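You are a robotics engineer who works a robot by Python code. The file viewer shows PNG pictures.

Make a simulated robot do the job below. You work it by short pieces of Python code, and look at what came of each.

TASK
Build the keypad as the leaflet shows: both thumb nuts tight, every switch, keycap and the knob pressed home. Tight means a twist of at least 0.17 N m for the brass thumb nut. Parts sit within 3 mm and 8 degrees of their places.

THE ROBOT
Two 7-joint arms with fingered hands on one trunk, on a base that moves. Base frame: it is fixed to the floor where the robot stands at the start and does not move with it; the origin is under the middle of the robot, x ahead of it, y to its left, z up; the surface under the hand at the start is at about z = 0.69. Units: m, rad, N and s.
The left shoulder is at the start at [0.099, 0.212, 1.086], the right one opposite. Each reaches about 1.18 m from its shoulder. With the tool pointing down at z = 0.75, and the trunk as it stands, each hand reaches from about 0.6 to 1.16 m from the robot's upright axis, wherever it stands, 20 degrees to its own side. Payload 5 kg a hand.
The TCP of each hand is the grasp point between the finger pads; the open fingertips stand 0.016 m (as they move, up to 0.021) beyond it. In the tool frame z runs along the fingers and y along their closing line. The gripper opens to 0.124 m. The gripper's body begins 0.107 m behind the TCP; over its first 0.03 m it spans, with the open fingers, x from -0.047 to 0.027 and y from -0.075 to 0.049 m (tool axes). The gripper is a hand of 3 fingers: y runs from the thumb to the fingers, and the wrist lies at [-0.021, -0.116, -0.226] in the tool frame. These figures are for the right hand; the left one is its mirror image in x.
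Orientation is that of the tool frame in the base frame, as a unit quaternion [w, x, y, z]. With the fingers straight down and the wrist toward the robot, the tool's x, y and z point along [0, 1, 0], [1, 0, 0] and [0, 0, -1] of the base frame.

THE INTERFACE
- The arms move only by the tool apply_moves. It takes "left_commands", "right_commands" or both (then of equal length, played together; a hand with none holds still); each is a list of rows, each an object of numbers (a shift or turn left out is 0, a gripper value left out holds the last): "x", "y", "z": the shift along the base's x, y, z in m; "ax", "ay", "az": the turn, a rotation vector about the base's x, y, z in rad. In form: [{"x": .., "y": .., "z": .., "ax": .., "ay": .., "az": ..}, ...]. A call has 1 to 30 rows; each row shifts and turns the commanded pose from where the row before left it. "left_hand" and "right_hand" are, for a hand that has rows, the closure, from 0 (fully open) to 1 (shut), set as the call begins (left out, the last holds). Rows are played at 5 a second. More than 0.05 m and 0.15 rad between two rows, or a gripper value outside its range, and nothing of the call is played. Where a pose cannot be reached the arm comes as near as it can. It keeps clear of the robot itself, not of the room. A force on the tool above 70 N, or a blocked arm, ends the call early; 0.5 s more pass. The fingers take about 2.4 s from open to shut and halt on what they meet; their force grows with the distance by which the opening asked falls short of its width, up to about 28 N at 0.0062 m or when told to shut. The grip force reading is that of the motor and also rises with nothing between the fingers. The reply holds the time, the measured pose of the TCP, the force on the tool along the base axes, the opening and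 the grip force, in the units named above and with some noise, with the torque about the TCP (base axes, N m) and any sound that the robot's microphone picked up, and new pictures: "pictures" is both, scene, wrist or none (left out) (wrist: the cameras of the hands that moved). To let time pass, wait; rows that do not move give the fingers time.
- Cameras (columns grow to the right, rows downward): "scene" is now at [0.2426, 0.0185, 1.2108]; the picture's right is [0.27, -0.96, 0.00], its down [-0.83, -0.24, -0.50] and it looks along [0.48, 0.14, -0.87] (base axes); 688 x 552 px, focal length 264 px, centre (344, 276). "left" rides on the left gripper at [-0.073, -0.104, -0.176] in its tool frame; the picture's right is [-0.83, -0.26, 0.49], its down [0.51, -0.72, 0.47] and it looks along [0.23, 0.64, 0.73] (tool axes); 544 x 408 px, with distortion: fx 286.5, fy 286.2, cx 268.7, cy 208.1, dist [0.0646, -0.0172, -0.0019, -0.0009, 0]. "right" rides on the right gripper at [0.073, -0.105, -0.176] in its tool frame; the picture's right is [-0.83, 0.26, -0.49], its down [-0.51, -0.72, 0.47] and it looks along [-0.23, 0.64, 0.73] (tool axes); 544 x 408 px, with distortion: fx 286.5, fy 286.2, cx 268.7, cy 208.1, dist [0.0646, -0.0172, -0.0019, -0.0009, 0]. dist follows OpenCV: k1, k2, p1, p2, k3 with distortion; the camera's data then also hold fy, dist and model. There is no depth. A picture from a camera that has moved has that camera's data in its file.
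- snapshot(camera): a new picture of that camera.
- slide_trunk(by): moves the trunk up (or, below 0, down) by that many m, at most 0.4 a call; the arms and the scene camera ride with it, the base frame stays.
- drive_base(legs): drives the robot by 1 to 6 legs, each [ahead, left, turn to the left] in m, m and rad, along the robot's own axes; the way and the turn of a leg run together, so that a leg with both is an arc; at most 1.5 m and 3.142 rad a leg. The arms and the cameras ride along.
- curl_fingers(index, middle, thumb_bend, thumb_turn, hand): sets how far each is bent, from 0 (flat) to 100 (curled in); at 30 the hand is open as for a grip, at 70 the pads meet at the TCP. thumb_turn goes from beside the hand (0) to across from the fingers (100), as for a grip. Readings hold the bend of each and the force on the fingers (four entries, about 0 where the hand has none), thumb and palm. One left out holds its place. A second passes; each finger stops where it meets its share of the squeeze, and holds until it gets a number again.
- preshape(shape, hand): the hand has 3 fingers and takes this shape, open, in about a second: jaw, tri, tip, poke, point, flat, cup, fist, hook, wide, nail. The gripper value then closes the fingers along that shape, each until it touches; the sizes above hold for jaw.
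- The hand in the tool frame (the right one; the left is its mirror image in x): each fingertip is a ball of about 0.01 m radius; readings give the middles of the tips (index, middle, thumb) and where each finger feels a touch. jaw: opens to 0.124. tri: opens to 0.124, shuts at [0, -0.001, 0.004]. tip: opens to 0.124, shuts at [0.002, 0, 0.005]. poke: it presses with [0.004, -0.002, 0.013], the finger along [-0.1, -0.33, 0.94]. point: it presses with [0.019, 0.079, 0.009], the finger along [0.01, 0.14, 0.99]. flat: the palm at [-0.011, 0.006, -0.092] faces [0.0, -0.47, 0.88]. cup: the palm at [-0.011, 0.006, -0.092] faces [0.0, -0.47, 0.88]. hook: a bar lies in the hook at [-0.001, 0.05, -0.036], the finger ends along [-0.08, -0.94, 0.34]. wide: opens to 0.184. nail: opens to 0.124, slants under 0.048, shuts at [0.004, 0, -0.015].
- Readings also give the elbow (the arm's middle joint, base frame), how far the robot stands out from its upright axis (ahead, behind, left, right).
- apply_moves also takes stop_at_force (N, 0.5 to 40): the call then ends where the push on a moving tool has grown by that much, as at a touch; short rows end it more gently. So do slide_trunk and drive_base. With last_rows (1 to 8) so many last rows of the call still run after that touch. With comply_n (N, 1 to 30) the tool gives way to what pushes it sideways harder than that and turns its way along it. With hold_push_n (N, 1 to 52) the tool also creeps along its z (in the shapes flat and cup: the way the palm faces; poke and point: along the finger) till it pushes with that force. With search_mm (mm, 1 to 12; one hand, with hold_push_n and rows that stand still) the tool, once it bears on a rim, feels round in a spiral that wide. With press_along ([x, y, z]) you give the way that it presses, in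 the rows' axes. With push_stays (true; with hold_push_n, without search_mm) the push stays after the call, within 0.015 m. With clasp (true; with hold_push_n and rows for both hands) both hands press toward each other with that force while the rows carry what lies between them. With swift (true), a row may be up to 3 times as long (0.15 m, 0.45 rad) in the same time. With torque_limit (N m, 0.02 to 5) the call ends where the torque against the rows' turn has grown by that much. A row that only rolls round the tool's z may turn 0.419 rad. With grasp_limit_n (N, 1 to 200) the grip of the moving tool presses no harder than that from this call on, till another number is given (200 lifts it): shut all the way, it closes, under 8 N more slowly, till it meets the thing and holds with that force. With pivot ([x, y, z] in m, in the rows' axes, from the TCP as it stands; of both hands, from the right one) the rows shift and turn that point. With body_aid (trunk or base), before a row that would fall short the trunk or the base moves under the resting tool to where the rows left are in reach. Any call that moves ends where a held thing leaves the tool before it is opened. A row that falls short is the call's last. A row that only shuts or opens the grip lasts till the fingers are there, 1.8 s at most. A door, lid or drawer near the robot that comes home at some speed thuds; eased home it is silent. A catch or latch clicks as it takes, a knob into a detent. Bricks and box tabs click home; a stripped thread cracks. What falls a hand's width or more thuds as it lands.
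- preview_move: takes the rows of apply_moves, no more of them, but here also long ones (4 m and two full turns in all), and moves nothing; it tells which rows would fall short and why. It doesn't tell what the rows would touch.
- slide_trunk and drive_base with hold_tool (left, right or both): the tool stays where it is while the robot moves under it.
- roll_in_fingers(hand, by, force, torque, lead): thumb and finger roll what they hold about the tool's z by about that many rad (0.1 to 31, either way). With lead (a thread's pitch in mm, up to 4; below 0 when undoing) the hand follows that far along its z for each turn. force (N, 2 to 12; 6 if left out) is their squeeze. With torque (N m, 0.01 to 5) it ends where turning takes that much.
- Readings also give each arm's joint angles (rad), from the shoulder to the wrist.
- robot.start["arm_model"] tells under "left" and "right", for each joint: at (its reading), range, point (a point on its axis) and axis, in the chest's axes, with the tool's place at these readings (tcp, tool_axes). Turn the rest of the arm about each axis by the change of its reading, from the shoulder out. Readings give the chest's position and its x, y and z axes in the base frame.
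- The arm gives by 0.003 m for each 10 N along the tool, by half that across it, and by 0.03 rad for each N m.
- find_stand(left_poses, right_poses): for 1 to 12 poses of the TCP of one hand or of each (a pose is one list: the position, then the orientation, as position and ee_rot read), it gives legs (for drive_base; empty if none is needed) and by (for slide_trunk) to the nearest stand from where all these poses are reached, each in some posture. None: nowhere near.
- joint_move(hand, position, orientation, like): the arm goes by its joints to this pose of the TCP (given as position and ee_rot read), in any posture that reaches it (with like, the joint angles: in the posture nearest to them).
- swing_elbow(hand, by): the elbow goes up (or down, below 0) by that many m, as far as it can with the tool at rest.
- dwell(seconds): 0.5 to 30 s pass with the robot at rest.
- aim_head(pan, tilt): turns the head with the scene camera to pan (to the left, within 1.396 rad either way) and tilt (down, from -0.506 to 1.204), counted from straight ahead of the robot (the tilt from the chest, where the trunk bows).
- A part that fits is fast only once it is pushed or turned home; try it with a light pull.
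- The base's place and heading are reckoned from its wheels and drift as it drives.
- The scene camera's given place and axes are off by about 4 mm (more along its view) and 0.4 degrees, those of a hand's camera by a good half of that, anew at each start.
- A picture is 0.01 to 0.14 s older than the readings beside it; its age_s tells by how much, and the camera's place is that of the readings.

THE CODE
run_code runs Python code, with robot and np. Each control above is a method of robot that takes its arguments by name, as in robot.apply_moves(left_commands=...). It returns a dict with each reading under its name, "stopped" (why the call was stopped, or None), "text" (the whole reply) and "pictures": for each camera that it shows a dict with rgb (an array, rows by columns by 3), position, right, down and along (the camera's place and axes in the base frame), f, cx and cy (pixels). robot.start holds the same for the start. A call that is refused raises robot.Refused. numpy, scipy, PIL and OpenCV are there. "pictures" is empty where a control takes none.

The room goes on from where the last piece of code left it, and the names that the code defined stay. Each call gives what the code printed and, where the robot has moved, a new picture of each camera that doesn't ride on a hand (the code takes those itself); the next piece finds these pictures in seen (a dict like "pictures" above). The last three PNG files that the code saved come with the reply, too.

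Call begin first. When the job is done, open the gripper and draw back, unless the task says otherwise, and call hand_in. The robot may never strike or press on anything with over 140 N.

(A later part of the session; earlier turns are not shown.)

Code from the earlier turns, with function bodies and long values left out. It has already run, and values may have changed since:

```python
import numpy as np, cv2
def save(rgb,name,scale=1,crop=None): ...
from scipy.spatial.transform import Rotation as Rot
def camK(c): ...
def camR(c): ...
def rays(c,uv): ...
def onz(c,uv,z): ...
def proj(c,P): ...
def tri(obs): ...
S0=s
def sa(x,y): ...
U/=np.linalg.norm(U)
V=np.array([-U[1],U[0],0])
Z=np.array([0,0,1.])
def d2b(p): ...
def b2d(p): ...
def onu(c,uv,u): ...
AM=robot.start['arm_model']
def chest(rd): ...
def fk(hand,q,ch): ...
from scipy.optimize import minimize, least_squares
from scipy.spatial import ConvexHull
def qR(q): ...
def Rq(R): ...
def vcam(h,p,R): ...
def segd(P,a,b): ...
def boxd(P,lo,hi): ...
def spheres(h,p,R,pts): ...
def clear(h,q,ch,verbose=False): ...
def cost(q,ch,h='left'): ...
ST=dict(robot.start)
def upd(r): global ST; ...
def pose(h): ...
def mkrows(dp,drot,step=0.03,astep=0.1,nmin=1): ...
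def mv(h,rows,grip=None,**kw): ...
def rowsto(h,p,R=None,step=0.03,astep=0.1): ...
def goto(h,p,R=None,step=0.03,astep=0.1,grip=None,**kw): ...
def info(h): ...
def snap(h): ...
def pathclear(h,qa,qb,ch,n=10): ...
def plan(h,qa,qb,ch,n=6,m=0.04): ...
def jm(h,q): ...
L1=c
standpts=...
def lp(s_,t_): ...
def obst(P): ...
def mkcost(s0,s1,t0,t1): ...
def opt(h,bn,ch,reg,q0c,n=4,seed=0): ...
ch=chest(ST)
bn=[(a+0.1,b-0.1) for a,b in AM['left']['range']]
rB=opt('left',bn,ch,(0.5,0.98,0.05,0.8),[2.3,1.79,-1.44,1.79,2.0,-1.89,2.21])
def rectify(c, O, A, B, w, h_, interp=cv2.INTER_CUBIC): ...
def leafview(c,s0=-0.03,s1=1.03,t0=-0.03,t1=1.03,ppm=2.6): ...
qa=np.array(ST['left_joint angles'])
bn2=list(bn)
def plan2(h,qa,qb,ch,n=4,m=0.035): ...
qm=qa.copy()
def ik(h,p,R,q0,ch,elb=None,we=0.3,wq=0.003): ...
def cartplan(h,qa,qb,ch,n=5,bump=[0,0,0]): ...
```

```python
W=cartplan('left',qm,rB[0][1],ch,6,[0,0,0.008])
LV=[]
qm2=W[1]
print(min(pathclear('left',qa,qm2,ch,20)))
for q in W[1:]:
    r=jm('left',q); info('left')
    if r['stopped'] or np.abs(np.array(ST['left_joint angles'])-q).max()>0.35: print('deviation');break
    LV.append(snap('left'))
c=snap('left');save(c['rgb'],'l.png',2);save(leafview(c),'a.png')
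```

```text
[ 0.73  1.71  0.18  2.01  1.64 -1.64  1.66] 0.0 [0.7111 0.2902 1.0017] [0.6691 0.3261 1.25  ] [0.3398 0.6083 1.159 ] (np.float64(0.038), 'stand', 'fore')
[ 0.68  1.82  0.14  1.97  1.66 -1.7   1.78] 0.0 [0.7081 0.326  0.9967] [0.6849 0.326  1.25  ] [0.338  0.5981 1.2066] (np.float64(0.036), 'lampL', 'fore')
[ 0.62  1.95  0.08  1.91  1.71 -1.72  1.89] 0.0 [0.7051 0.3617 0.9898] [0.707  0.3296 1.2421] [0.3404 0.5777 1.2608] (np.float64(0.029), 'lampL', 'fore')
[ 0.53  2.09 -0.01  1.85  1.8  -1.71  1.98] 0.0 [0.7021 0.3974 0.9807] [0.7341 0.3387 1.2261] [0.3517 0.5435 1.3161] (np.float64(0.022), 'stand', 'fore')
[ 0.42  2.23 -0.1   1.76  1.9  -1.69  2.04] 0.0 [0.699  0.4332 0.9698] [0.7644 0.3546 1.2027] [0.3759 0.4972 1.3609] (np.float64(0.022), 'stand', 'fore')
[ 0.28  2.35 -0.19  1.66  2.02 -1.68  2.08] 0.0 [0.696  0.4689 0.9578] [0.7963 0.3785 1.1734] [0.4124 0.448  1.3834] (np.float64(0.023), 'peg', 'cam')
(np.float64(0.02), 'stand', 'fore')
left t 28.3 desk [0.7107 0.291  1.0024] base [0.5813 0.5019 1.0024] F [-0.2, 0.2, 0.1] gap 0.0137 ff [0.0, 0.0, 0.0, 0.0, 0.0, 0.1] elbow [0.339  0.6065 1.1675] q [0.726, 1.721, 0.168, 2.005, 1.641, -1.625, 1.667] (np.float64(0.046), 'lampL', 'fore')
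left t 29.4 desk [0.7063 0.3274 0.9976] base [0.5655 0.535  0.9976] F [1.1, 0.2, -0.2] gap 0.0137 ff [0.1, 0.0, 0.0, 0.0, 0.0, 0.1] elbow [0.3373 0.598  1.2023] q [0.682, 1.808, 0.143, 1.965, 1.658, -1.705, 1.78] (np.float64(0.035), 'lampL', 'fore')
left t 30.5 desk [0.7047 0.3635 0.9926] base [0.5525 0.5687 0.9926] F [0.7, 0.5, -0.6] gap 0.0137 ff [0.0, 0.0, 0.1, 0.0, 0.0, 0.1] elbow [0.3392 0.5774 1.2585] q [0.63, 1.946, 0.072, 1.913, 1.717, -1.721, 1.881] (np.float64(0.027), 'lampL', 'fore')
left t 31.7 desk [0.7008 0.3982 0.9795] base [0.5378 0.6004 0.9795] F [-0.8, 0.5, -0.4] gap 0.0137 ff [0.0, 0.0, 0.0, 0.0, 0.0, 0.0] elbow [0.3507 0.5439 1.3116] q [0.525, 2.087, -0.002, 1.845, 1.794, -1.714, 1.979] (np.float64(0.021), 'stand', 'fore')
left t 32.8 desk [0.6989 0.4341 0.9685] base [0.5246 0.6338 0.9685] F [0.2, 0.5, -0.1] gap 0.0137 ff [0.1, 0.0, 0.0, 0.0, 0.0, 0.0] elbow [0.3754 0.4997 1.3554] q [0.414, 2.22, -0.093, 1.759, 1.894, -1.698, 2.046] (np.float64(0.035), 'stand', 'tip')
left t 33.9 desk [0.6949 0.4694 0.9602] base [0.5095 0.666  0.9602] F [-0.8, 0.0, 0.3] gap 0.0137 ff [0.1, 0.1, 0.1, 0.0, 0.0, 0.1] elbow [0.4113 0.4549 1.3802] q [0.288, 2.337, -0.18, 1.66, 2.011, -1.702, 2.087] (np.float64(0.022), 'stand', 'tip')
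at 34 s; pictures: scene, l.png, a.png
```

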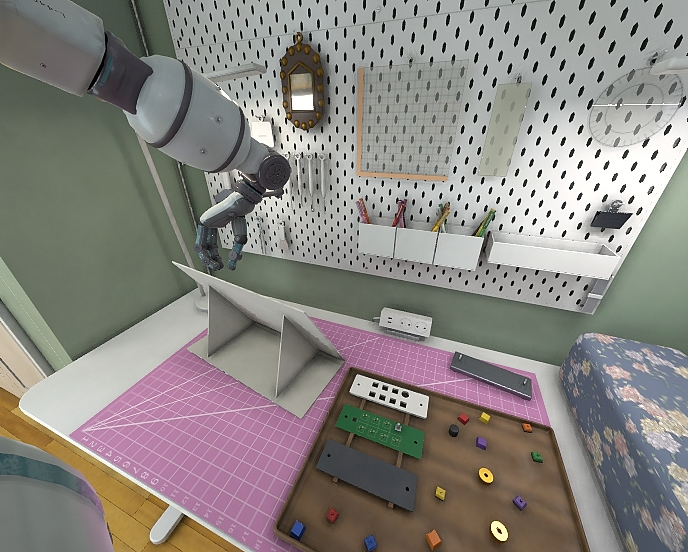

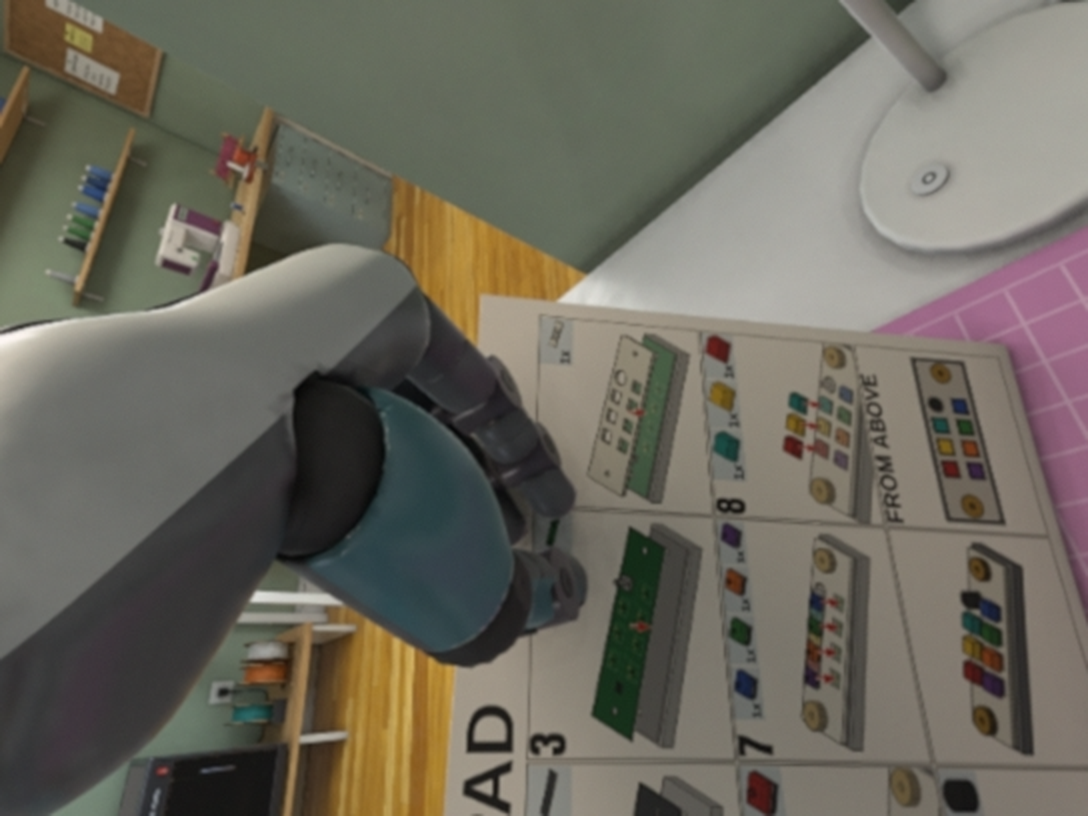

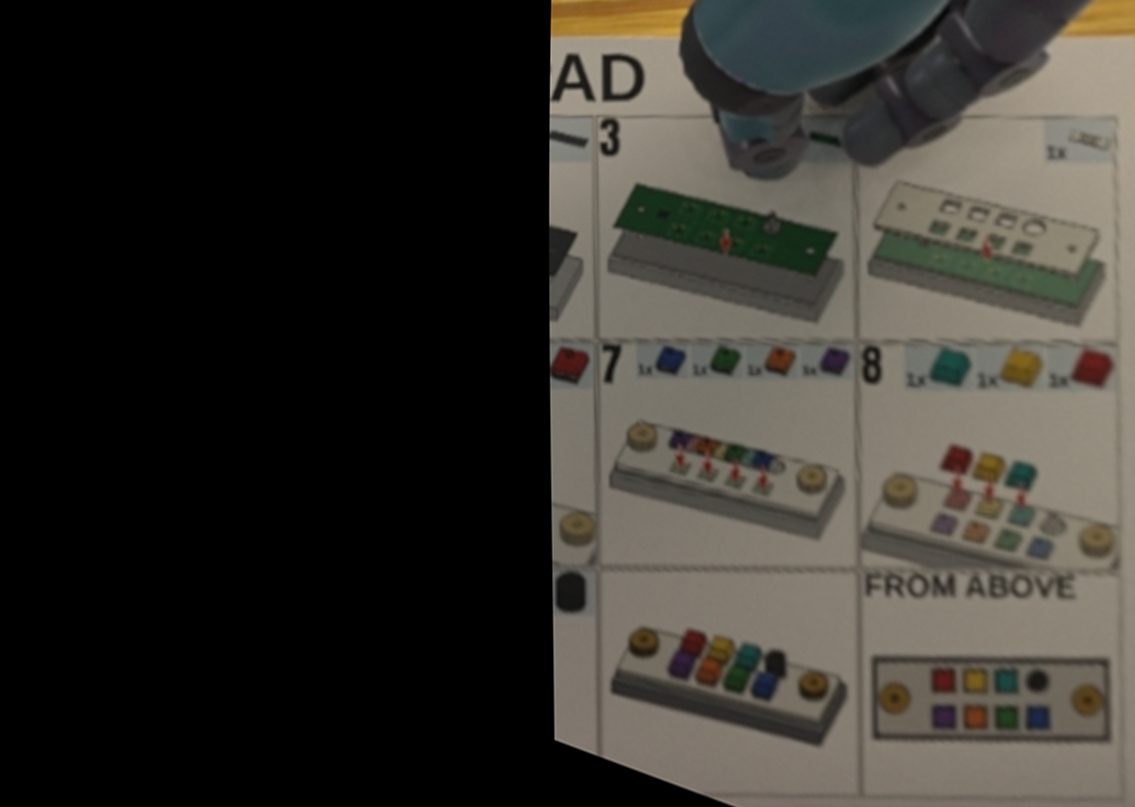

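```python
LR=c
save(leafview(LV[2]),'a.png');save(leafview(LV[3]),'b.png');save(leafview(LV[4]),'c.png')
```

```text
at 34 s; pictures: a.png, b.png, c.png
```

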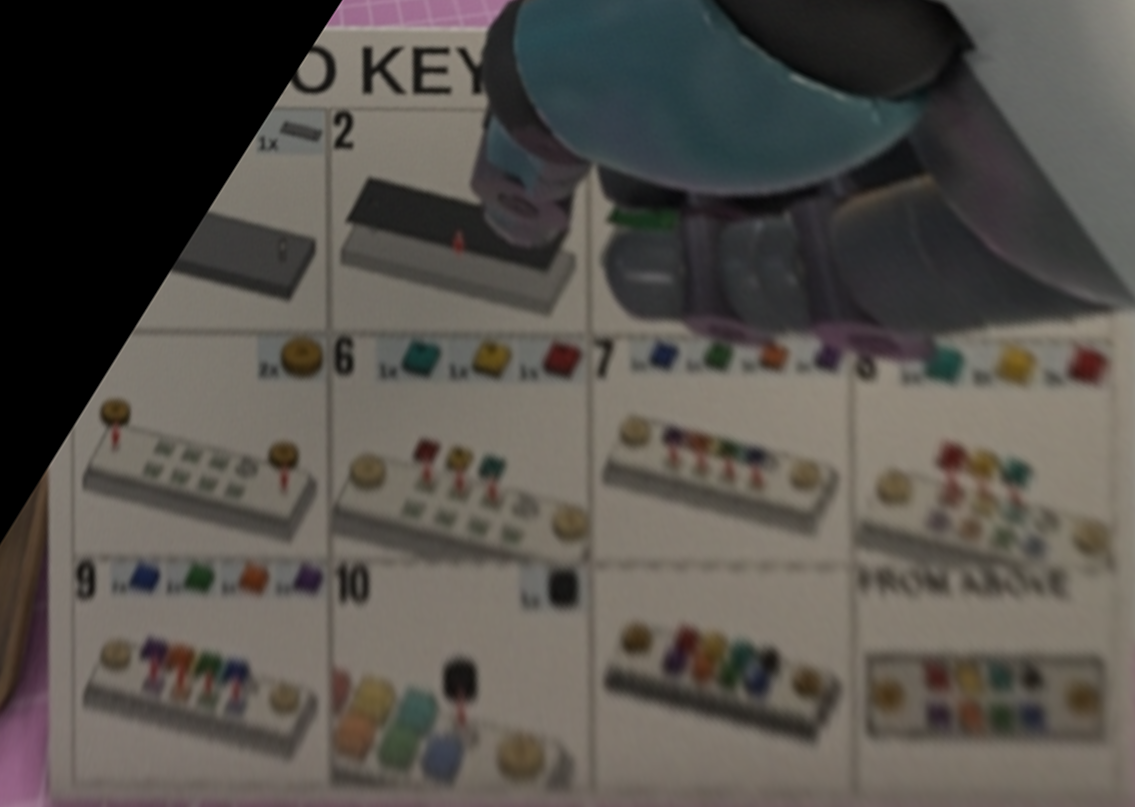

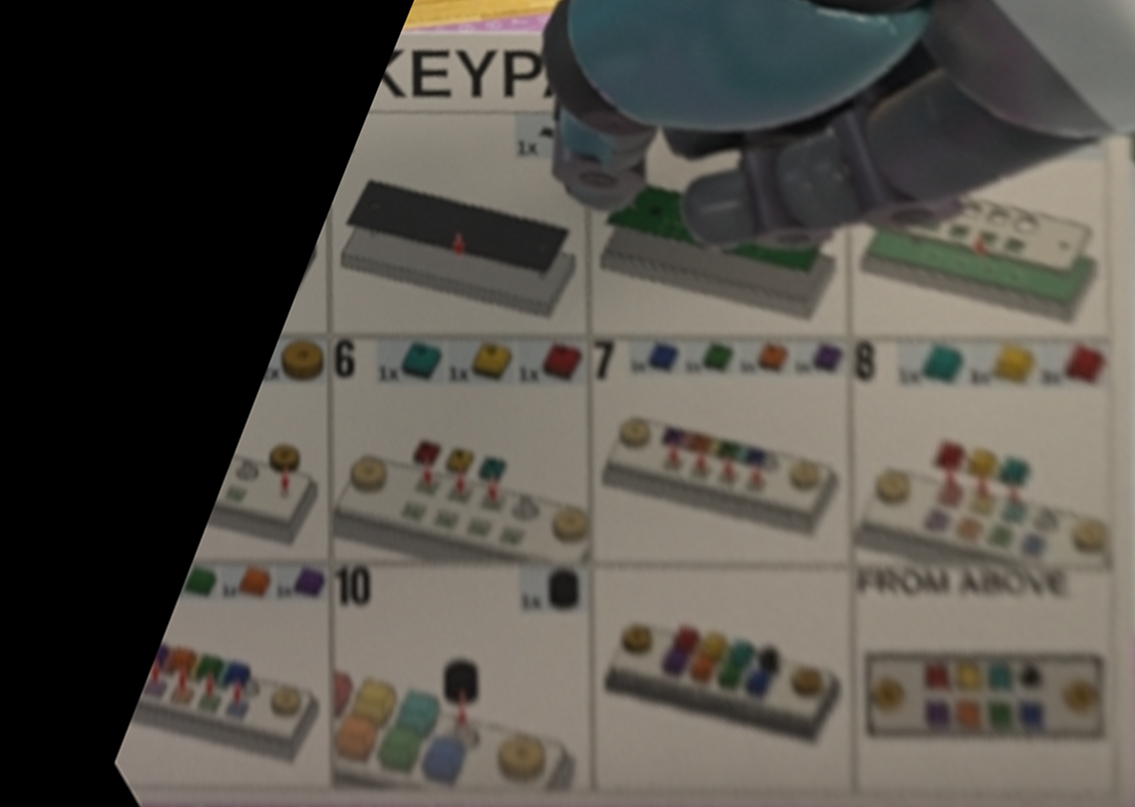

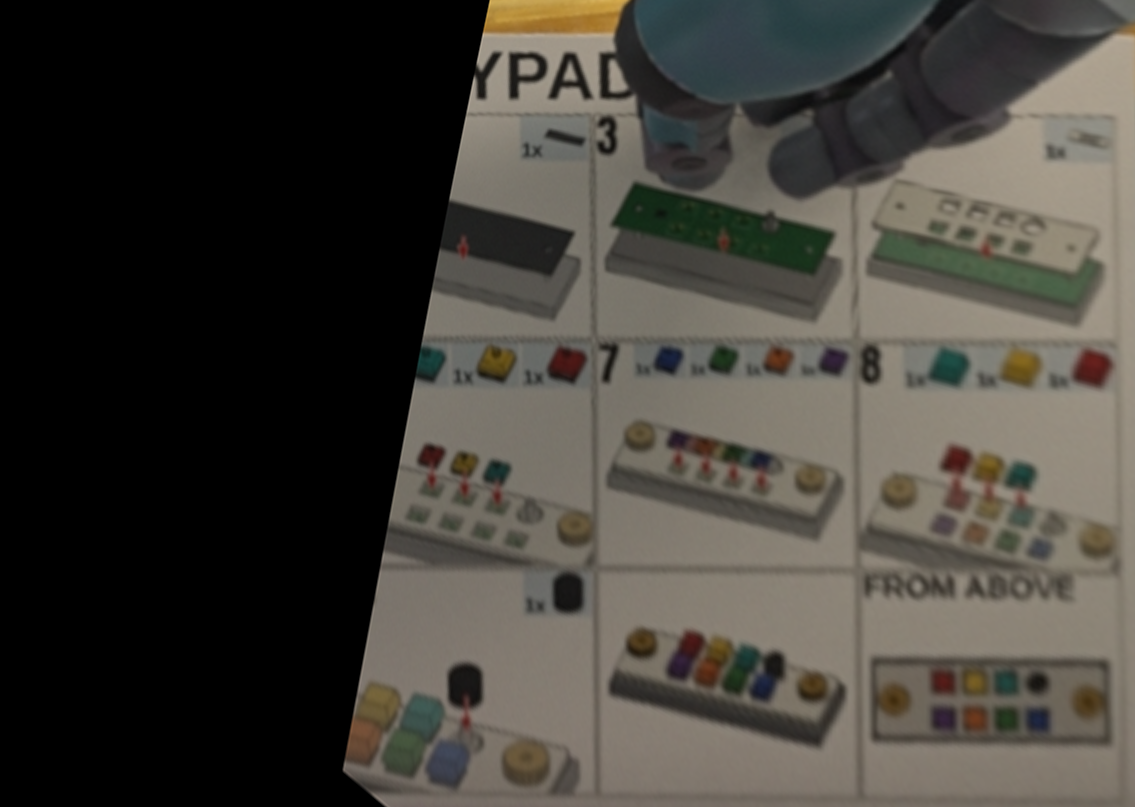

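```python
ch=chest(ST);q=np.array(ST['left_joint angles']);p,R=pose('left')
for dv in ([-0.002,-0.04,0.003],[-0.004,-0.08,0.005],[-0.006,-0.12,0.005]):
    q,e=ik('left',p+d2b(dv),R,q,ch);print(q.round(2),e,clear('left',q,ch,True))
rows=rowsto('left',p+d2b([-0.006,-0.12,0.005]),R,0.02)
print(robot.preview_move(left_commands=rows)['text'])
mv('left',rows);info('left')
cs=[snap('left') for _ in range(4)]
c=dict(cs[0]);c['rgb']=np.mean([x['rgb'] for x in cs],0).astype(np.uint8);LQ=c
save(c['rgb'],'l.png',2);save(leafview(c),'a.png');save(leafview(c,0.25,0.78,0.28,0.62,5),'b.png')
```

```text
[ 0.27  2.37 -0.13  1.7   2.06 -1.71  2.14] 4.070847565253009e-08 (np.float64(0.026), 'peg', 'cam')
[ 0.24  2.41 -0.08  1.73  2.11 -1.71  2.2 ] 4.0909262044245054e-08 (np.float64(0.028), 'peg', 'cam')
[ 0.21  2.44 -0.03  1.76  2.16 -1.7   2.26] 4.0731291907858045e-08 (np.float64(0.03), 'peg', 'cam')
every row is in reach
left fingertips at the last pose, as now bent (base frame): [[0.537, 0.566, 0.957], [0.52, 0.554, 0.965], [0.551, 0.536, 0.961]]
left t 35.8 desk [0.6882 0.3499 0.9643] base [0.5412 0.5506 0.9643] F [-0.5, 0.1, 0.6] gap 0.0137 ff [0.0, 0.0, 0.0, 0.0, 0.0, 0.0] elbow [0.4331 0.4191 1.3919] q [0.204, 2.398, 0.017, 1.765, 2.119, -1.742, 2.29] (np.float64(0.031), 'peg', 'cam')
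at 36 s; pictures: scene, l.png, a.png, b.png
```

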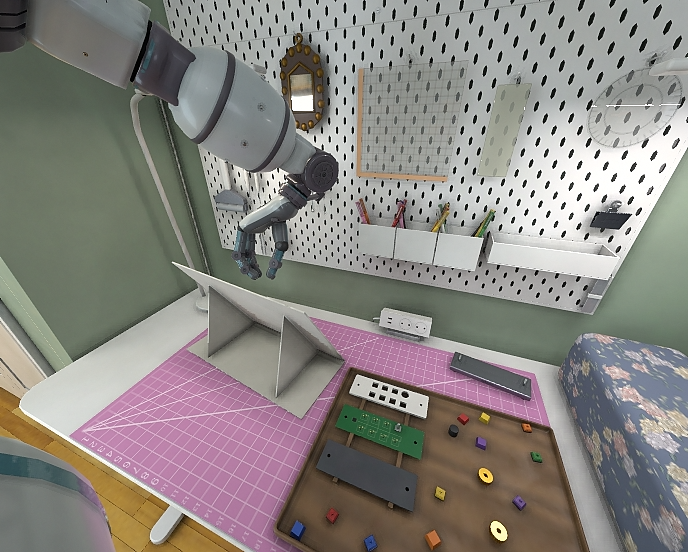

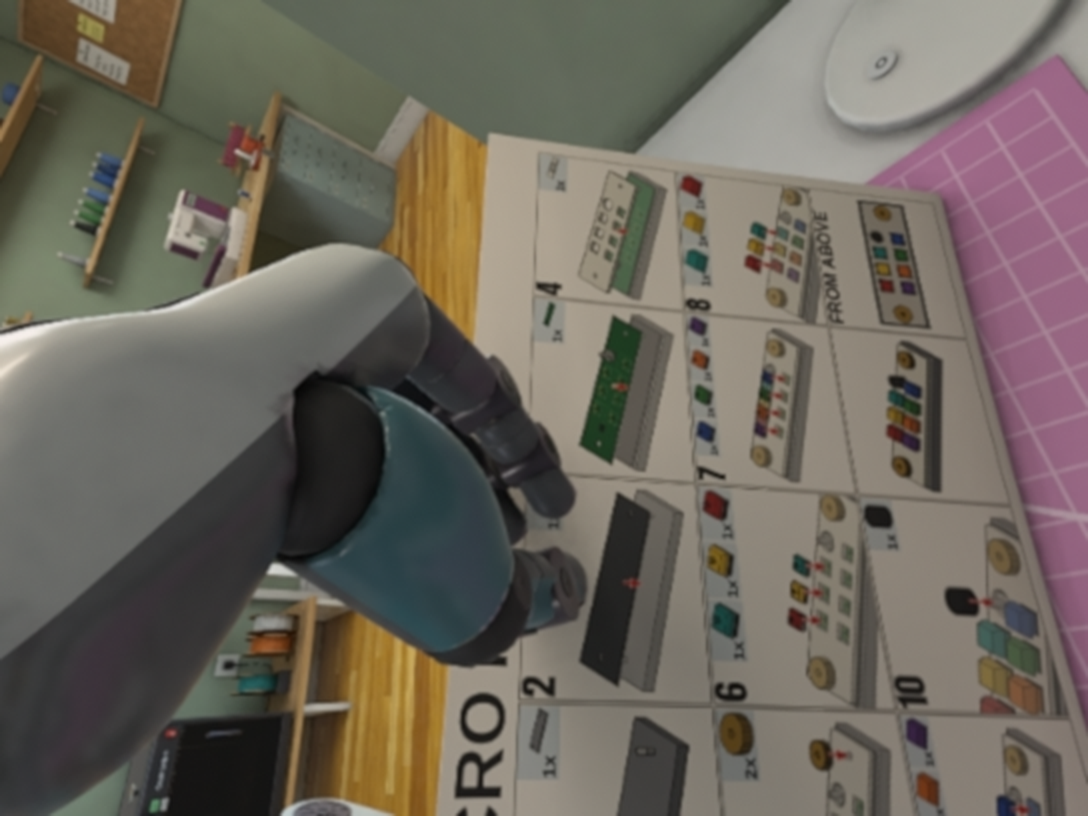

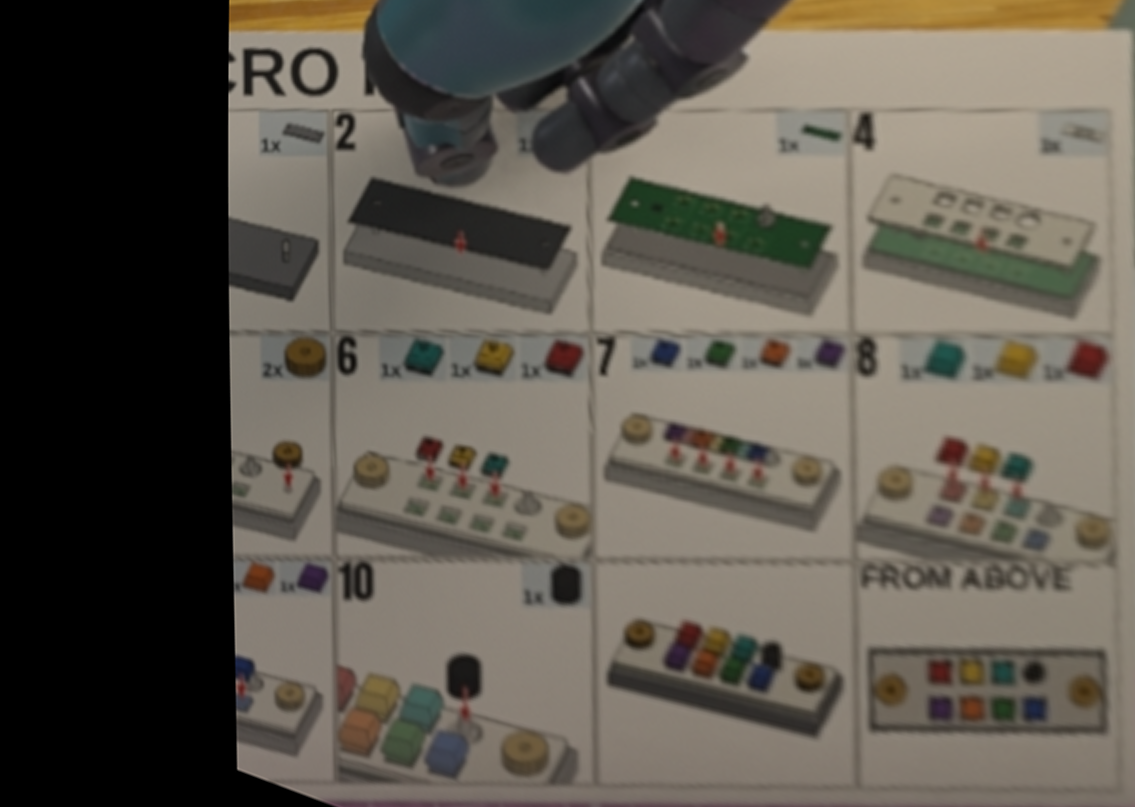

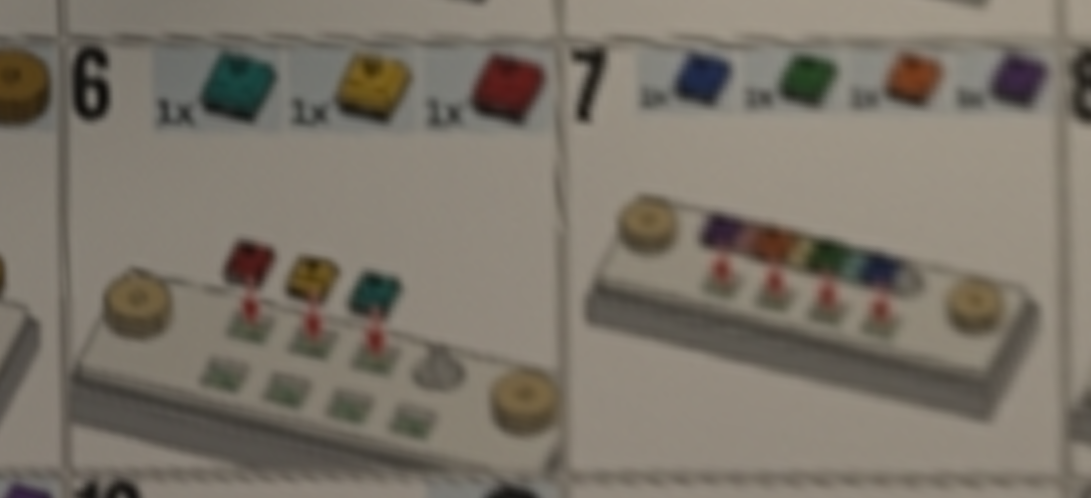

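```python
def Rdown(yaw_desk=0.0):
    # tool pointing down, tool y along desk u turned by yaw
    y=np.cos(yaw_desk)*U+np.sin(yaw_desk)*V; z=-Z; return np.array([np.cross(y,z),y,z]).T
ch=chest(ST);qa=np.array(ST['left_joint angles'])
q1,e=ik('left',d2b([0.66,0.08,1.0]),Rdown(0),np.array([0.8,1.45,0.2,2.2,1.4,-1.5,1.0]),ch,d2b([0.42,0.55,1.12]));print(q1,e,clear('left',q1,ch,True))
Wb=cartplan('left',qa,q1,ch,7,[0.02,0,0.02])
```

```text
[-0.6388  1.8987  1.6272  2.3713  1.2399 -1.6478  1.4004] 9.753005234708616e-05 (np.float64(0.02), 'stand', 'fore')
[ 0.22  2.3   0.2   1.86  1.94 -1.79  2.24] 0.0 [0.6924 0.3106 0.9777] [0.7555 0.2065 1.2011] [0.4261 0.4513 1.3682] (np.float64(0.014), 'pens', 'cam')
[ 0.19  2.19  0.41  1.96  1.77 -1.84  2.15] 0.0 [0.6954 0.2721 0.9898] [0.7183 0.1657 1.2197] [0.4282 0.4806 1.3335] (np.float64(0.017), 'pens', 'cam')
[ 0.1   2.1   0.63  2.05  1.62 -1.87  2.03] 0.0 [0.6953 0.2337 0.9988] [0.6786 0.1357 1.233 ] [0.4366 0.5019 1.2933] (np.float64(0.036), 'stand', 'fore')
[-0.03  2.02  0.88  2.14  1.49 -1.87  1.89] 0.0 [0.6914 0.1953 1.004 ] [0.6385 0.116  1.2399] [0.4474 0.5155 1.2527] (np.float64(0.017), 'stand', 'fore')
[-0.21  1.96  1.13  2.23  1.39 -1.83  1.74] 0.0 [0.6835 0.1569 1.0053] [0.6008 0.1052 1.2402] [0.4574 0.5236 1.2138] (np.float64(0.017), 'stand', 'fore')
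[-0.42  1.92  1.38  2.31  1.3  -1.76  1.57] 0.0 [0.6726 0.1185 1.0035] [0.5683 0.1012 1.2349] [0.4654 0.5283 1.177 ] (np.float64(0.029), 'stand', 'fore')
[-0.64  1.9   1.63  2.37  1.24 -1.65  1.4 ] 0.0 [0.66   0.0801 1.    ] [0.5442 0.1014 1.2255] [0.4712 0.5305 1.1424] (np.float64(0.02), 'stand', 'fore')
at 36 s; pictures: none, as the robot has not moved
```

```python
HS=np.vstack([ConvexHull(standpts).equations,[0,0,1,-0.967],[0.5,-0.07,0.863,-(0.5*0.598-0.07*0.183+0.863*0.967)],[0.137,0.99,0,-(0.137*0.805+0.99*0.57)-0.005]])
Wb=cartplan('left',qa,W[1],ch,4,[-0.01,0,0.01])
q1,e=ik('left',d2b([0.64,0.08,1.02]),Rdown(-0.2),np.array([1.4,1.1,-0.2,2.3,1.2,-1.8,0.9]),ch,d2b([0.44,0.52,0.98]));print(q1,e,clear('left',q1,ch,True))
Wc=cartplan('left',Wb[-1],q1,ch,5,[0,0,0.02])
```

```text
[ 0.35  2.21  0.13  1.87  1.94 -1.76  2.21] 0.0 [0.6861 0.3343 0.9808] [0.7432 0.2596 1.2172] [0.3921 0.4938 1.352 ] (np.float64(0.031), 'peg', 'cam')
[ 0.46  2.01  0.22  1.95  1.79 -1.77  2.07] 0.0 [0.6887 0.3197 0.9936] [0.7052 0.2731 1.2432] [0.3648 0.5532 1.2877] (np.float64(0.042), 'lampL', 'fore')
[ 0.56  1.84  0.26  2.    1.69 -1.73  1.88] 0.0 [0.6971 0.305  1.0006] [0.6795 0.2964 1.2543] [0.3489 0.5893 1.22  ] (np.float64(0.04), 'lampL', 'fore')
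[ 0.73  1.71  0.18  2.01  1.64 -1.64  1.66] 0.0 [0.7096 0.2904 1.0035] [0.6674 0.3262 1.2517] [0.3382 0.6084 1.1604] (np.float64(0.041), 'lampL', 'fore')
[ 1.7517  1.12   -0.582   2.3912  1.2094 -1.8806  1.0987] 0.00011990742244040135 (np.float64(0.069), 'stand', 'fore')
[ 0.05  1.66  0.96  2.1   1.55 -1.71  1.57] 0.0 [0.6957 0.2483 1.0185] [0.6394 0.2795 1.2646] [0.3647 0.6008 1.1319] (np.float64(0.046), 'lampL', 'fore')
[-0.95  1.7   2.04  2.18  1.46 -1.78  1.47] 0.0 [0.6818 0.2062 1.0291] [0.6109 0.2359 1.2716] [0.3989 0.5853 1.1004] (np.float64(0.069), 'lampL', 'fore')
[-1.1   1.77  2.23  2.25  1.4  -1.79  1.36] 0.0 [0.6679 0.1642 1.0324] [0.5828 0.1955 1.2701] [0.4277 0.5678 1.0865] (np.float64(0.073), 'stand', 'tip')
[-1.1   1.84  2.23  2.33  1.34 -1.76  1.26] 0.0 [0.6539 0.1221 1.0284] [0.5559 0.1583 1.2603] [0.4522 0.5503 1.0818] (np.float64(0.065), 'stand', 'tip')
[ 1.75  1.12 -0.58  2.39  1.21 -1.88  1.1 ] 0.0 [0.64   0.0801 1.02  ] [0.5307 0.124  1.2454] [0.5006 0.5002 1.0133] (np.float64(0.024), 'stand', 'tip')
at 36 s; pictures: none, as the robot has not moved
```

```python
seq=Wb[1:]+[np.array([2.461,1.599,-1.499,2.032,1.637,-1.52,1.529]),np.array([2.545,1.436,-1.511,2.194,1.463,-1.438,1.169]),q1]
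for q in seq:
    qn=np.array(ST['left_joint angles']);cl=min(pathclear('left',qn,q,ch,12));print(cl)
    if cl[0]<0.015: print('tight');break
    r=jm('left',q); info('left')
    if r['stopped'] or np.abs(np.array(ST['left_joint angles'])-q).max()>0.5: print('deviation');break
```

```text
(np.float64(0.031), 'peg', 'cam')
left t 36.9 desk [0.6861 0.3344 0.982 ] base [0.5441 0.5352 0.982 ] F [-0.4, 0.7, 0.3] gap 0.0137 ff [0.0, 0.0, 0.1, 0.1, 0.0, 0.0] elbow [0.392  0.4932 1.3552] q [0.353, 2.222, 0.117, 1.873, 1.946, -1.749, 2.199] (np.float64(0.043), 'stand', 'tip')
(np.float64(0.042), 'lampL', 'fore')
left t 38.2 desk [0.6898 0.3196 0.9894] base [0.5523 0.5224 0.9894] F [0.2, 0.8, 0.4] gap 0.0137 ff [0.0, 0.1, 0.0, 0.1, 0.0, 0.1] elbow [0.3653 0.5492 1.2887] q [0.463, 2.025, 0.208, 1.953, 1.792, -1.759, 2.07] (np.float64(0.045), 'lampL', 'fore')
(np.float64(0.04), 'lampL', 'fore')
left t 39.4 desk [0.6985 0.3056 0.9982] base [0.565  0.5119 0.9982] F [-1.0, -0.2, -0.3] gap 0.0137 ff [0.1, 0.0, 0.1, 0.1, 0.0, 0.0] elbow [0.3467 0.5871 1.2212] q [0.574, 1.854, 0.237, 1.998, 1.689, -1.717, 1.88] (np.float64(0.044), 'lampL', 'fore')
(np.float64(0.042), 'lampL', 'fore')
left t 40.7 desk [0.7097 0.2886 1.0013] base [0.5811 0.4993 1.0013] F [-0.7, -0.2, -0.9] gap 0.0137 ff [0.0, 0.0, 0.0, 0.0, 0.0, 0.1] elbow [0.3376 0.6079 1.1668] q [0.724, 1.714, 0.169, 2.009, 1.637, -1.632, 1.669] (np.float64(0.047), 'lampL', 'fore')
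(np.float64(0.049), 'lampL', 'fore')
left t 47.0 desk [0.7136 0.257  0.9996] base [0.5948 0.4706 0.9996] F [-0.7, -0.5, -1.0] gap 0.0137 ff [0.0, 0.1, 0.1, 0.0, 0.1, 0.0] elbow [0.3342 0.6146 1.0979] q [1.888, 1.604, -0.911, 2.026, 1.66, -1.52, 1.525] (np.float64(0.066), 'lampL', 'fore')
deviation
at 47 s; pictures: scene
```

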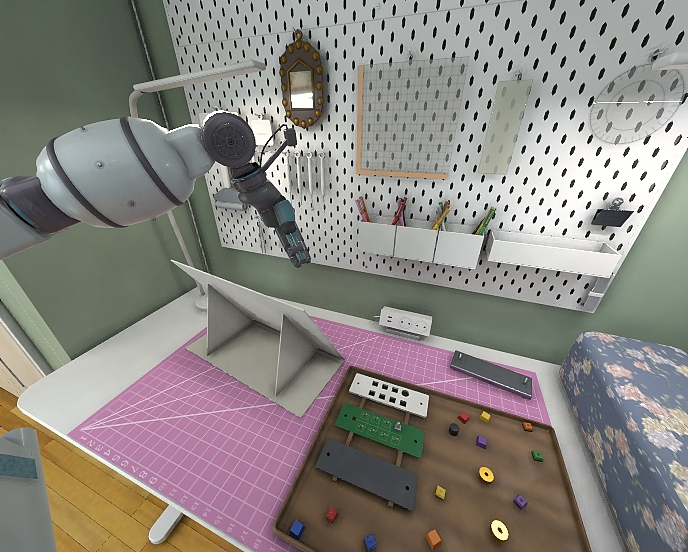

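```python
ch=chest(ST);print(ch)
for q in seq[-2:]:
    qn=np.array(ST['left_joint angles']);cl=min(pathclear('left',qn,q,ch,12));print(cl)
    if cl[0]<0.015: print('tight');break
    r=jm('left',q); info('left')
    if r['stopped']: break
r=upd(robot.aim_head(pan=0.1,tilt=1.0)); print(ST['robot x, y, heading'],ST['trunk travel left (down, up)'])
SA=r['pictures']['scene']
def top(c,u0,u1,v0,v1,z,ppm=2.0,interp=cv2.INTER_CUBIC):
    # picture with +u up, +v to the left
    return rectify(c,d2b([u1,v1,z]),d2b([0,v0-v1,0]),d2b([u0-u1,0,0]),int(round((v1-v0)*1000*ppm)),int(round((u1-u0)*1000*ppm)),interp)
save(top(SA,0.35,0.92,-0.36,0.18,0.72,1.8),'a.png')
```

```text
(array([ 0.0839, -0.001 ,  1.0891]), array([[ 0.8032, -0.0001,  0.5957],
       [ 0.0002,  1.    , -0.0001],
       [-0.5957,  0.0002,  0.8032]]))
(np.float64(0.066), 'lampL', 'fore')
left t 49.8 desk [0.701  0.1447 1.0226] base [0.6186 0.3601 1.0226] F [1.6, 0.2, 0.4] gap 0.0137 ff [0.0, 0.1, 0.1, 0.0, 0.0, 0.1] elbow [0.4023 0.5855 1.1036] q [2.321, 1.433, -1.288, 2.199, 1.442, -1.461, 1.171] (np.float64(0.079), 'cups', 'fing')
(np.float64(0.06), 'stand', 'fore')
left t 51.9 desk [0.6416 0.0804 1.0197] base [0.5827 0.2803 1.0197] F [-0.4, 0.6, -1.2] gap 0.0137 ff [0.1, 0.0, 0.0, 0.1, 0.0, 0.0] elbow [0.4834 0.527  1.0587] q [1.962, 1.216, -0.833, 2.386, 1.265, -1.752, 1.14] (np.float64(0.071), 'stand', 'tip')
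[0.0027, 0.0019, 0.0] [-0.27, 0.293]
at 53 s; pictures: scene, a.png
```

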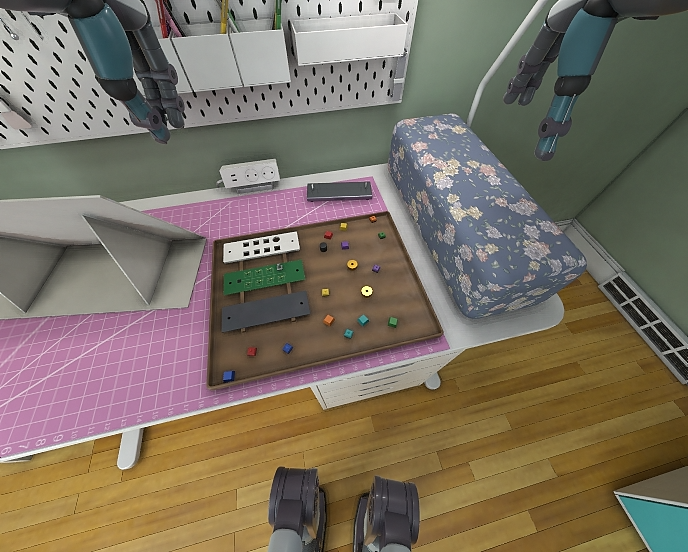

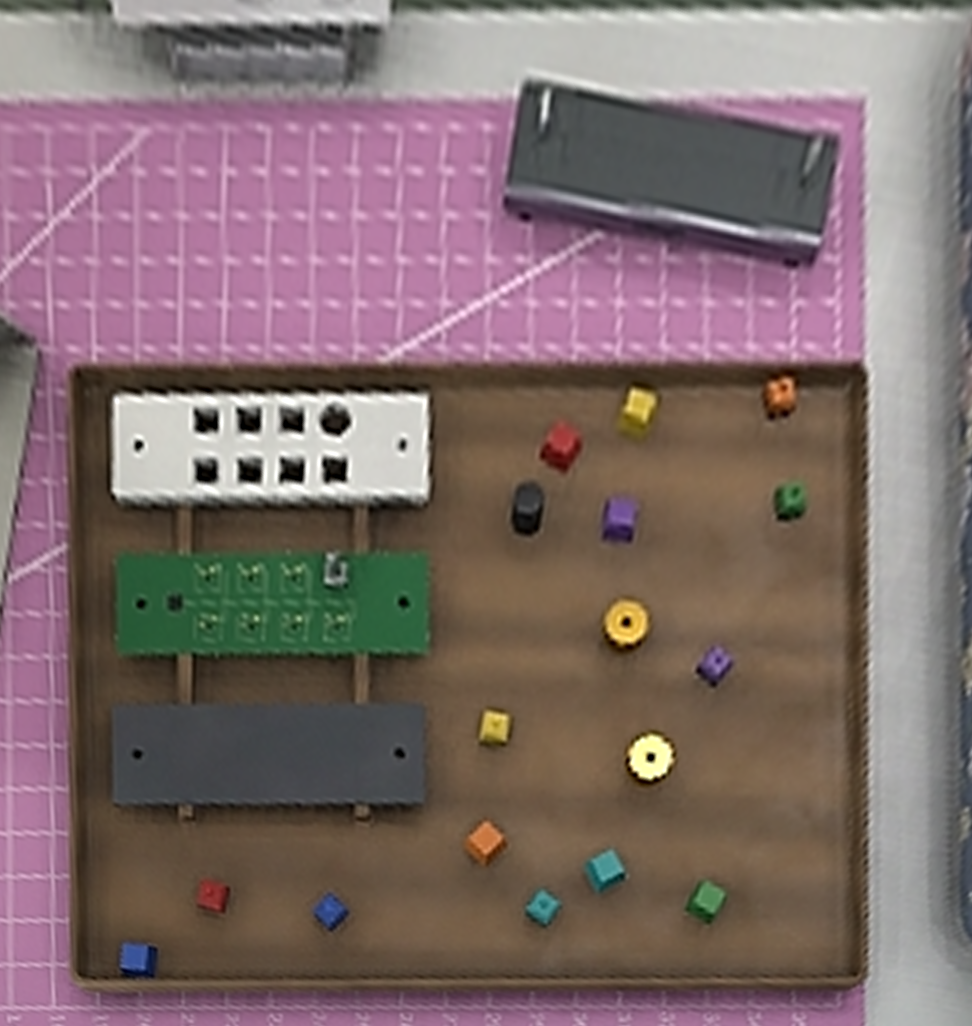

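```python
def chest_at(u,v,head,ch0=chest(robot.start),dz=0):
    Rz=Rot.from_rotvec([0,0,head]).as_matrix()
    return Rz@ch0[0]+d2b([u,v,dz]),Rz@ch0[1]
hd=np.arctan2(U[1],U[0]);print(hd)
targets=dict(blue=(0.39,0.10),green=(0.42,-0.21),foam=(0.5,0.03),white=(0.67,0.03),orange=(0.70,-0.255),base=(0.83,-0.19),baseR=(0.82,-0.265))
def margin(h,q): return min(min(q[i]-a,b-q[i]) for i,(a,b) in enumerate(AM[h]['range']))
for su,sv,h_ in ((-0.15,0.05,hd),(-0.25,0.05,hd),(-0.25,0.15,hd),(-0.2,0.2,0.1)):
    chc=chest_at(su,sv,h_);print('stand',su,sv,round(h_,2))
    for n,(u,v) in targets.items():
        out=[]
        for yaw in (-0.9,-0.2,0.5,1.4):
            q,e=ik('right',d2b([u,v,0.73]),Rdown(yaw),np.array([1.6,1.0,-0.9,1.8,-1.8,1.5,-2.1+yaw]),chc,wq=0.02)
            el=b2d(fk('right',q,chc)[2][3])
            out.append(f"{e*1000:.0f}/{margin('right',q):.2f}/{clear('right',q,chc,True)[0]:.2f}/z{el[2]:.2f}")
        print('  ',n,out)
```

```text
0.3236480853260385
stand -0.15 0.05 0.32
   blue ['0/0.05/0.11/z1.06', '0/0.05/-0.01/z0.91', '0/0.15/0.00/z0.88', '0/0.05/0.10/z1.06']
   green ['0/0.05/0.06/z0.96', '0/0.06/0.09/z0.94', '0/0.16/0.05/z1.01', '120/0.05/0.07/z1.17']
   foam ['0/0.05/0.06/z1.02', '0/0.17/0.01/z0.85', '0/0.34/0.02/z0.90', '35/0.05/0.08/z1.26']
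   white ['0/0.05/0.00/z0.92', '0/0.25/-0.03/z0.89', '0/0.47/0.00/z0.92', '58/0.05/0.06/z1.21']
   orange ['0/0.16/-0.03/z0.87', '0/0.42/-0.01/z0.92', '1/0.05/0.02/z1.09', '120/0.05/-0.07/z1.13']
   base ['0/0.17/-0.01/z0.92', '0/0.42/0.00/z0.93', '23/0.05/0.04/z1.09', '69/0.05/-0.03/z0.98']
   baseR ['0/0.18/-0.01/z0.91', '0/0.47/-0.00/z0.93', '40/0.05/0.03/z1.11', '66/0.05/-0.06/z0.98']
stand -0.25 0.05 0.32
   blue ['0/0.05/0.11/z1.03', '0/0.10/0.08/z0.84', '0/0.37/0.09/z0.90', '19/0.05/0.13/z1.28']
   green ['0/0.05/0.08/z0.91', '0/0.29/0.10/z0.92', '0/0.30/0.05/z0.97', '129/0.05/0.06/z1.18']
   foam ['0/0.05/0.06/z0.97', '0/0.22/0.08/z0.87', '0/0.53/0.06/z0.91', '69/0.05/0.08/z1.25']
   white ['0/0.12/0.00/z0.90', '0/0.29/0.03/z0.91', '0/0.27/0.05/z0.94', '59/0.05/0.07/z1.16']
   orange ['0/0.17/0.01/z0.91', '0/0.45/-0.00/z0.93', '30/0.05/0.03/z1.11', '78/0.05/-0.05/z0.98']
   base ['0/0.30/0.02/z0.99', '0/0.52/0.03/z0.97', '67/0.05/0.06/z1.08', '101/0.05/-0.02/z0.99']
   baseR ['0/0.28/0.03/z0.98', '0/0.45/0.03/z0.96', '80/0.05/0.04/z1.09', '105/0.05/-0.04/z0.99']
stand -0.25 0.15 0.32
   blue ['0/0.05/0.11/z1.02', '0/0.18/0.09/z0.85', '0/0.30/0.09/z0.91', '39/0.05/0.13/z1.25']
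   green ['0/0.14/0.08/z0.89', '0/0.34/0.10/z0.98', '0/0.06/0.05/z1.01', '179/0.05/0.10/z1.15']
   foam ['0/0.05/0.06/z0.94', '0/0.26/0.12/z0.88', '0/0.44/0.10/z0.92', '91/0.05/0.07/z1.23']
   white ['0/0.12/0.00/z0.89', '0/0.33/0.03/z0.91', '0/0.13/0.08/z0.93', '73/0.05/0.06/z1.15']
   orange ['0/0.21/0.04/z0.91', '0/0.53/0.01/z0.94', '60/0.05/0.04/z1.13', '64/0.05/-0.04/z0.98']
   base ['0/0.32/0.02/z0.99', '0/0.37/0.03/z0.97', '92/0.05/0.07/z1.09', '116/0.05/-0.01/z0.99']
   baseR ['0/0.33/0.03/z0.98', '0/0.25/0.04/z0.97', '108/0.05/0.05/z1.10', '125/0.05/-0.02/z0.99']
stand -0.2 0.2 0.1
   blue ['0/0.05/0.11/z1.01', '0/0.16/0.09/z0.84', '0/0.28/0.09/z0.89', '0/0.23/0.12/z0.70']
   green ['0/0.14/0.08/z0.85', '0/0.37/0.10/z0.93', '1/0.05/0.05/z1.10', '0/0.69/0.02/z0.93']
   foam ['0/0.05/0.06/z0.92', '0/0.25/0.12/z0.87', '0/0.35/0.11/z0.91', '0/0.50/0.09/z0.80']
   white ['0/0.09/0.00/z0.88', '0/0.32/0.03/z0.90', '0/0.07/0.09/z0.93', '0/0.53/0.07/z0.88']
   orange ['0/0.19/0.04/z0.91', '0/0.46/0.02/z0.93', '71/0.05/0.05/z1.14', '4/0.13/-0.00/z1.02']
   base ['0/0.32/0.02/z0.99', '0/0.30/0.03/z0.97', '100/0.05/0.07/z1.09', '97/0.12/0.06/z1.02']
   baseR ['0/0.34/0.03/z0.99', '0/0.17/0.04/z0.97', '118/0.05/0.06/z1.11', '109/0.12/0.03/z1.03']
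at 53 s; pictures: none, as the robot has not moved
```

```python
a=upd(robot.aim_head(pan=-1.39,tilt=0.9))['pictures']['scene']; save(a['rgb'],'a.png',1.3)
b=upd(robot.aim_head(pan=1.39,tilt=0.9))['pictures']['scene']; save(b['rgb'],'b.png',1.3)
SB=a;SC=b
r=upd(robot.aim_head(pan=0.0,tilt=0.8))
print(tri([(S0,(620,530)),(SA,(615,492))]))
```

```text
(array([ 0.2243, -0.5975,  0.4558]), [array([1.5, 1. ]), array([-1.4, -0.7])])
at 60 s; pictures: scene, a.png, b.png
```

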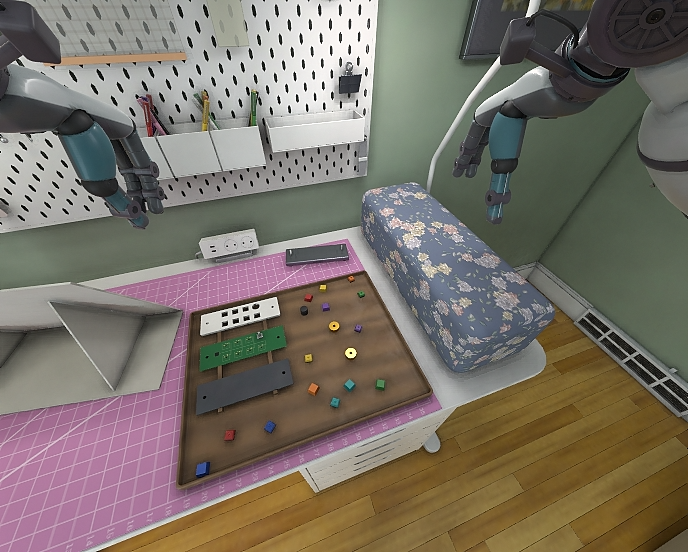

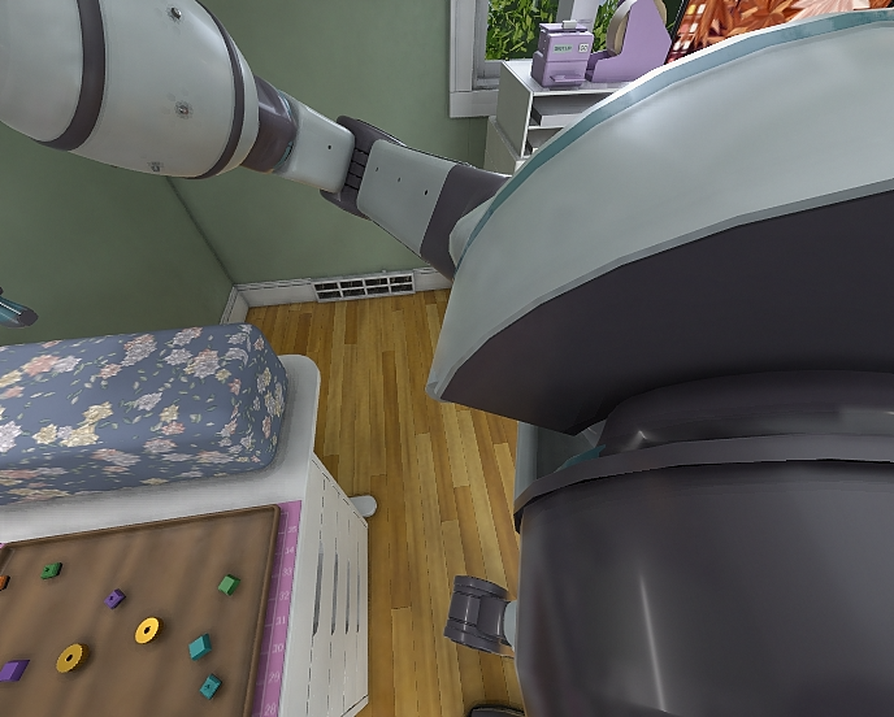

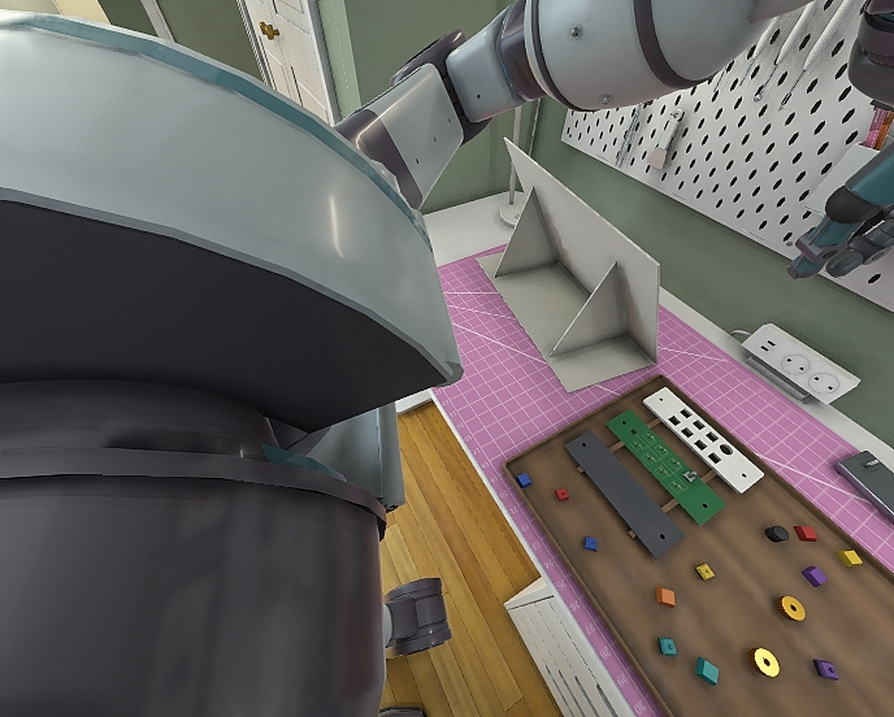

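```python
ims=[]
for c in (LV[3],LV[4],LQ):
    im=cv2.resize(np.ascontiguousarray(c['rgb']),None,fx=1.5,fy=1.5,interpolation=cv2.INTER_CUBIC)
    for zz,col in ((0,(255,0,0)),(0.5,(0,0,255))):
        P=d2b(np.array([[u,v,zz] for u in (-0.3,-0.45,-0.6) for v in (-0.2,0,0.2,0.4)]))
        for uv in proj(c,P): cv2.circle(im,(int(uv[0]*1.5),int(uv[1]*1.5)),3,col,-1)
    ims.append(im)
save(ims[0],'a.png');save(ims[2],'b.png')
```

```text
at 60 s; pictures: a.png, b.png
```

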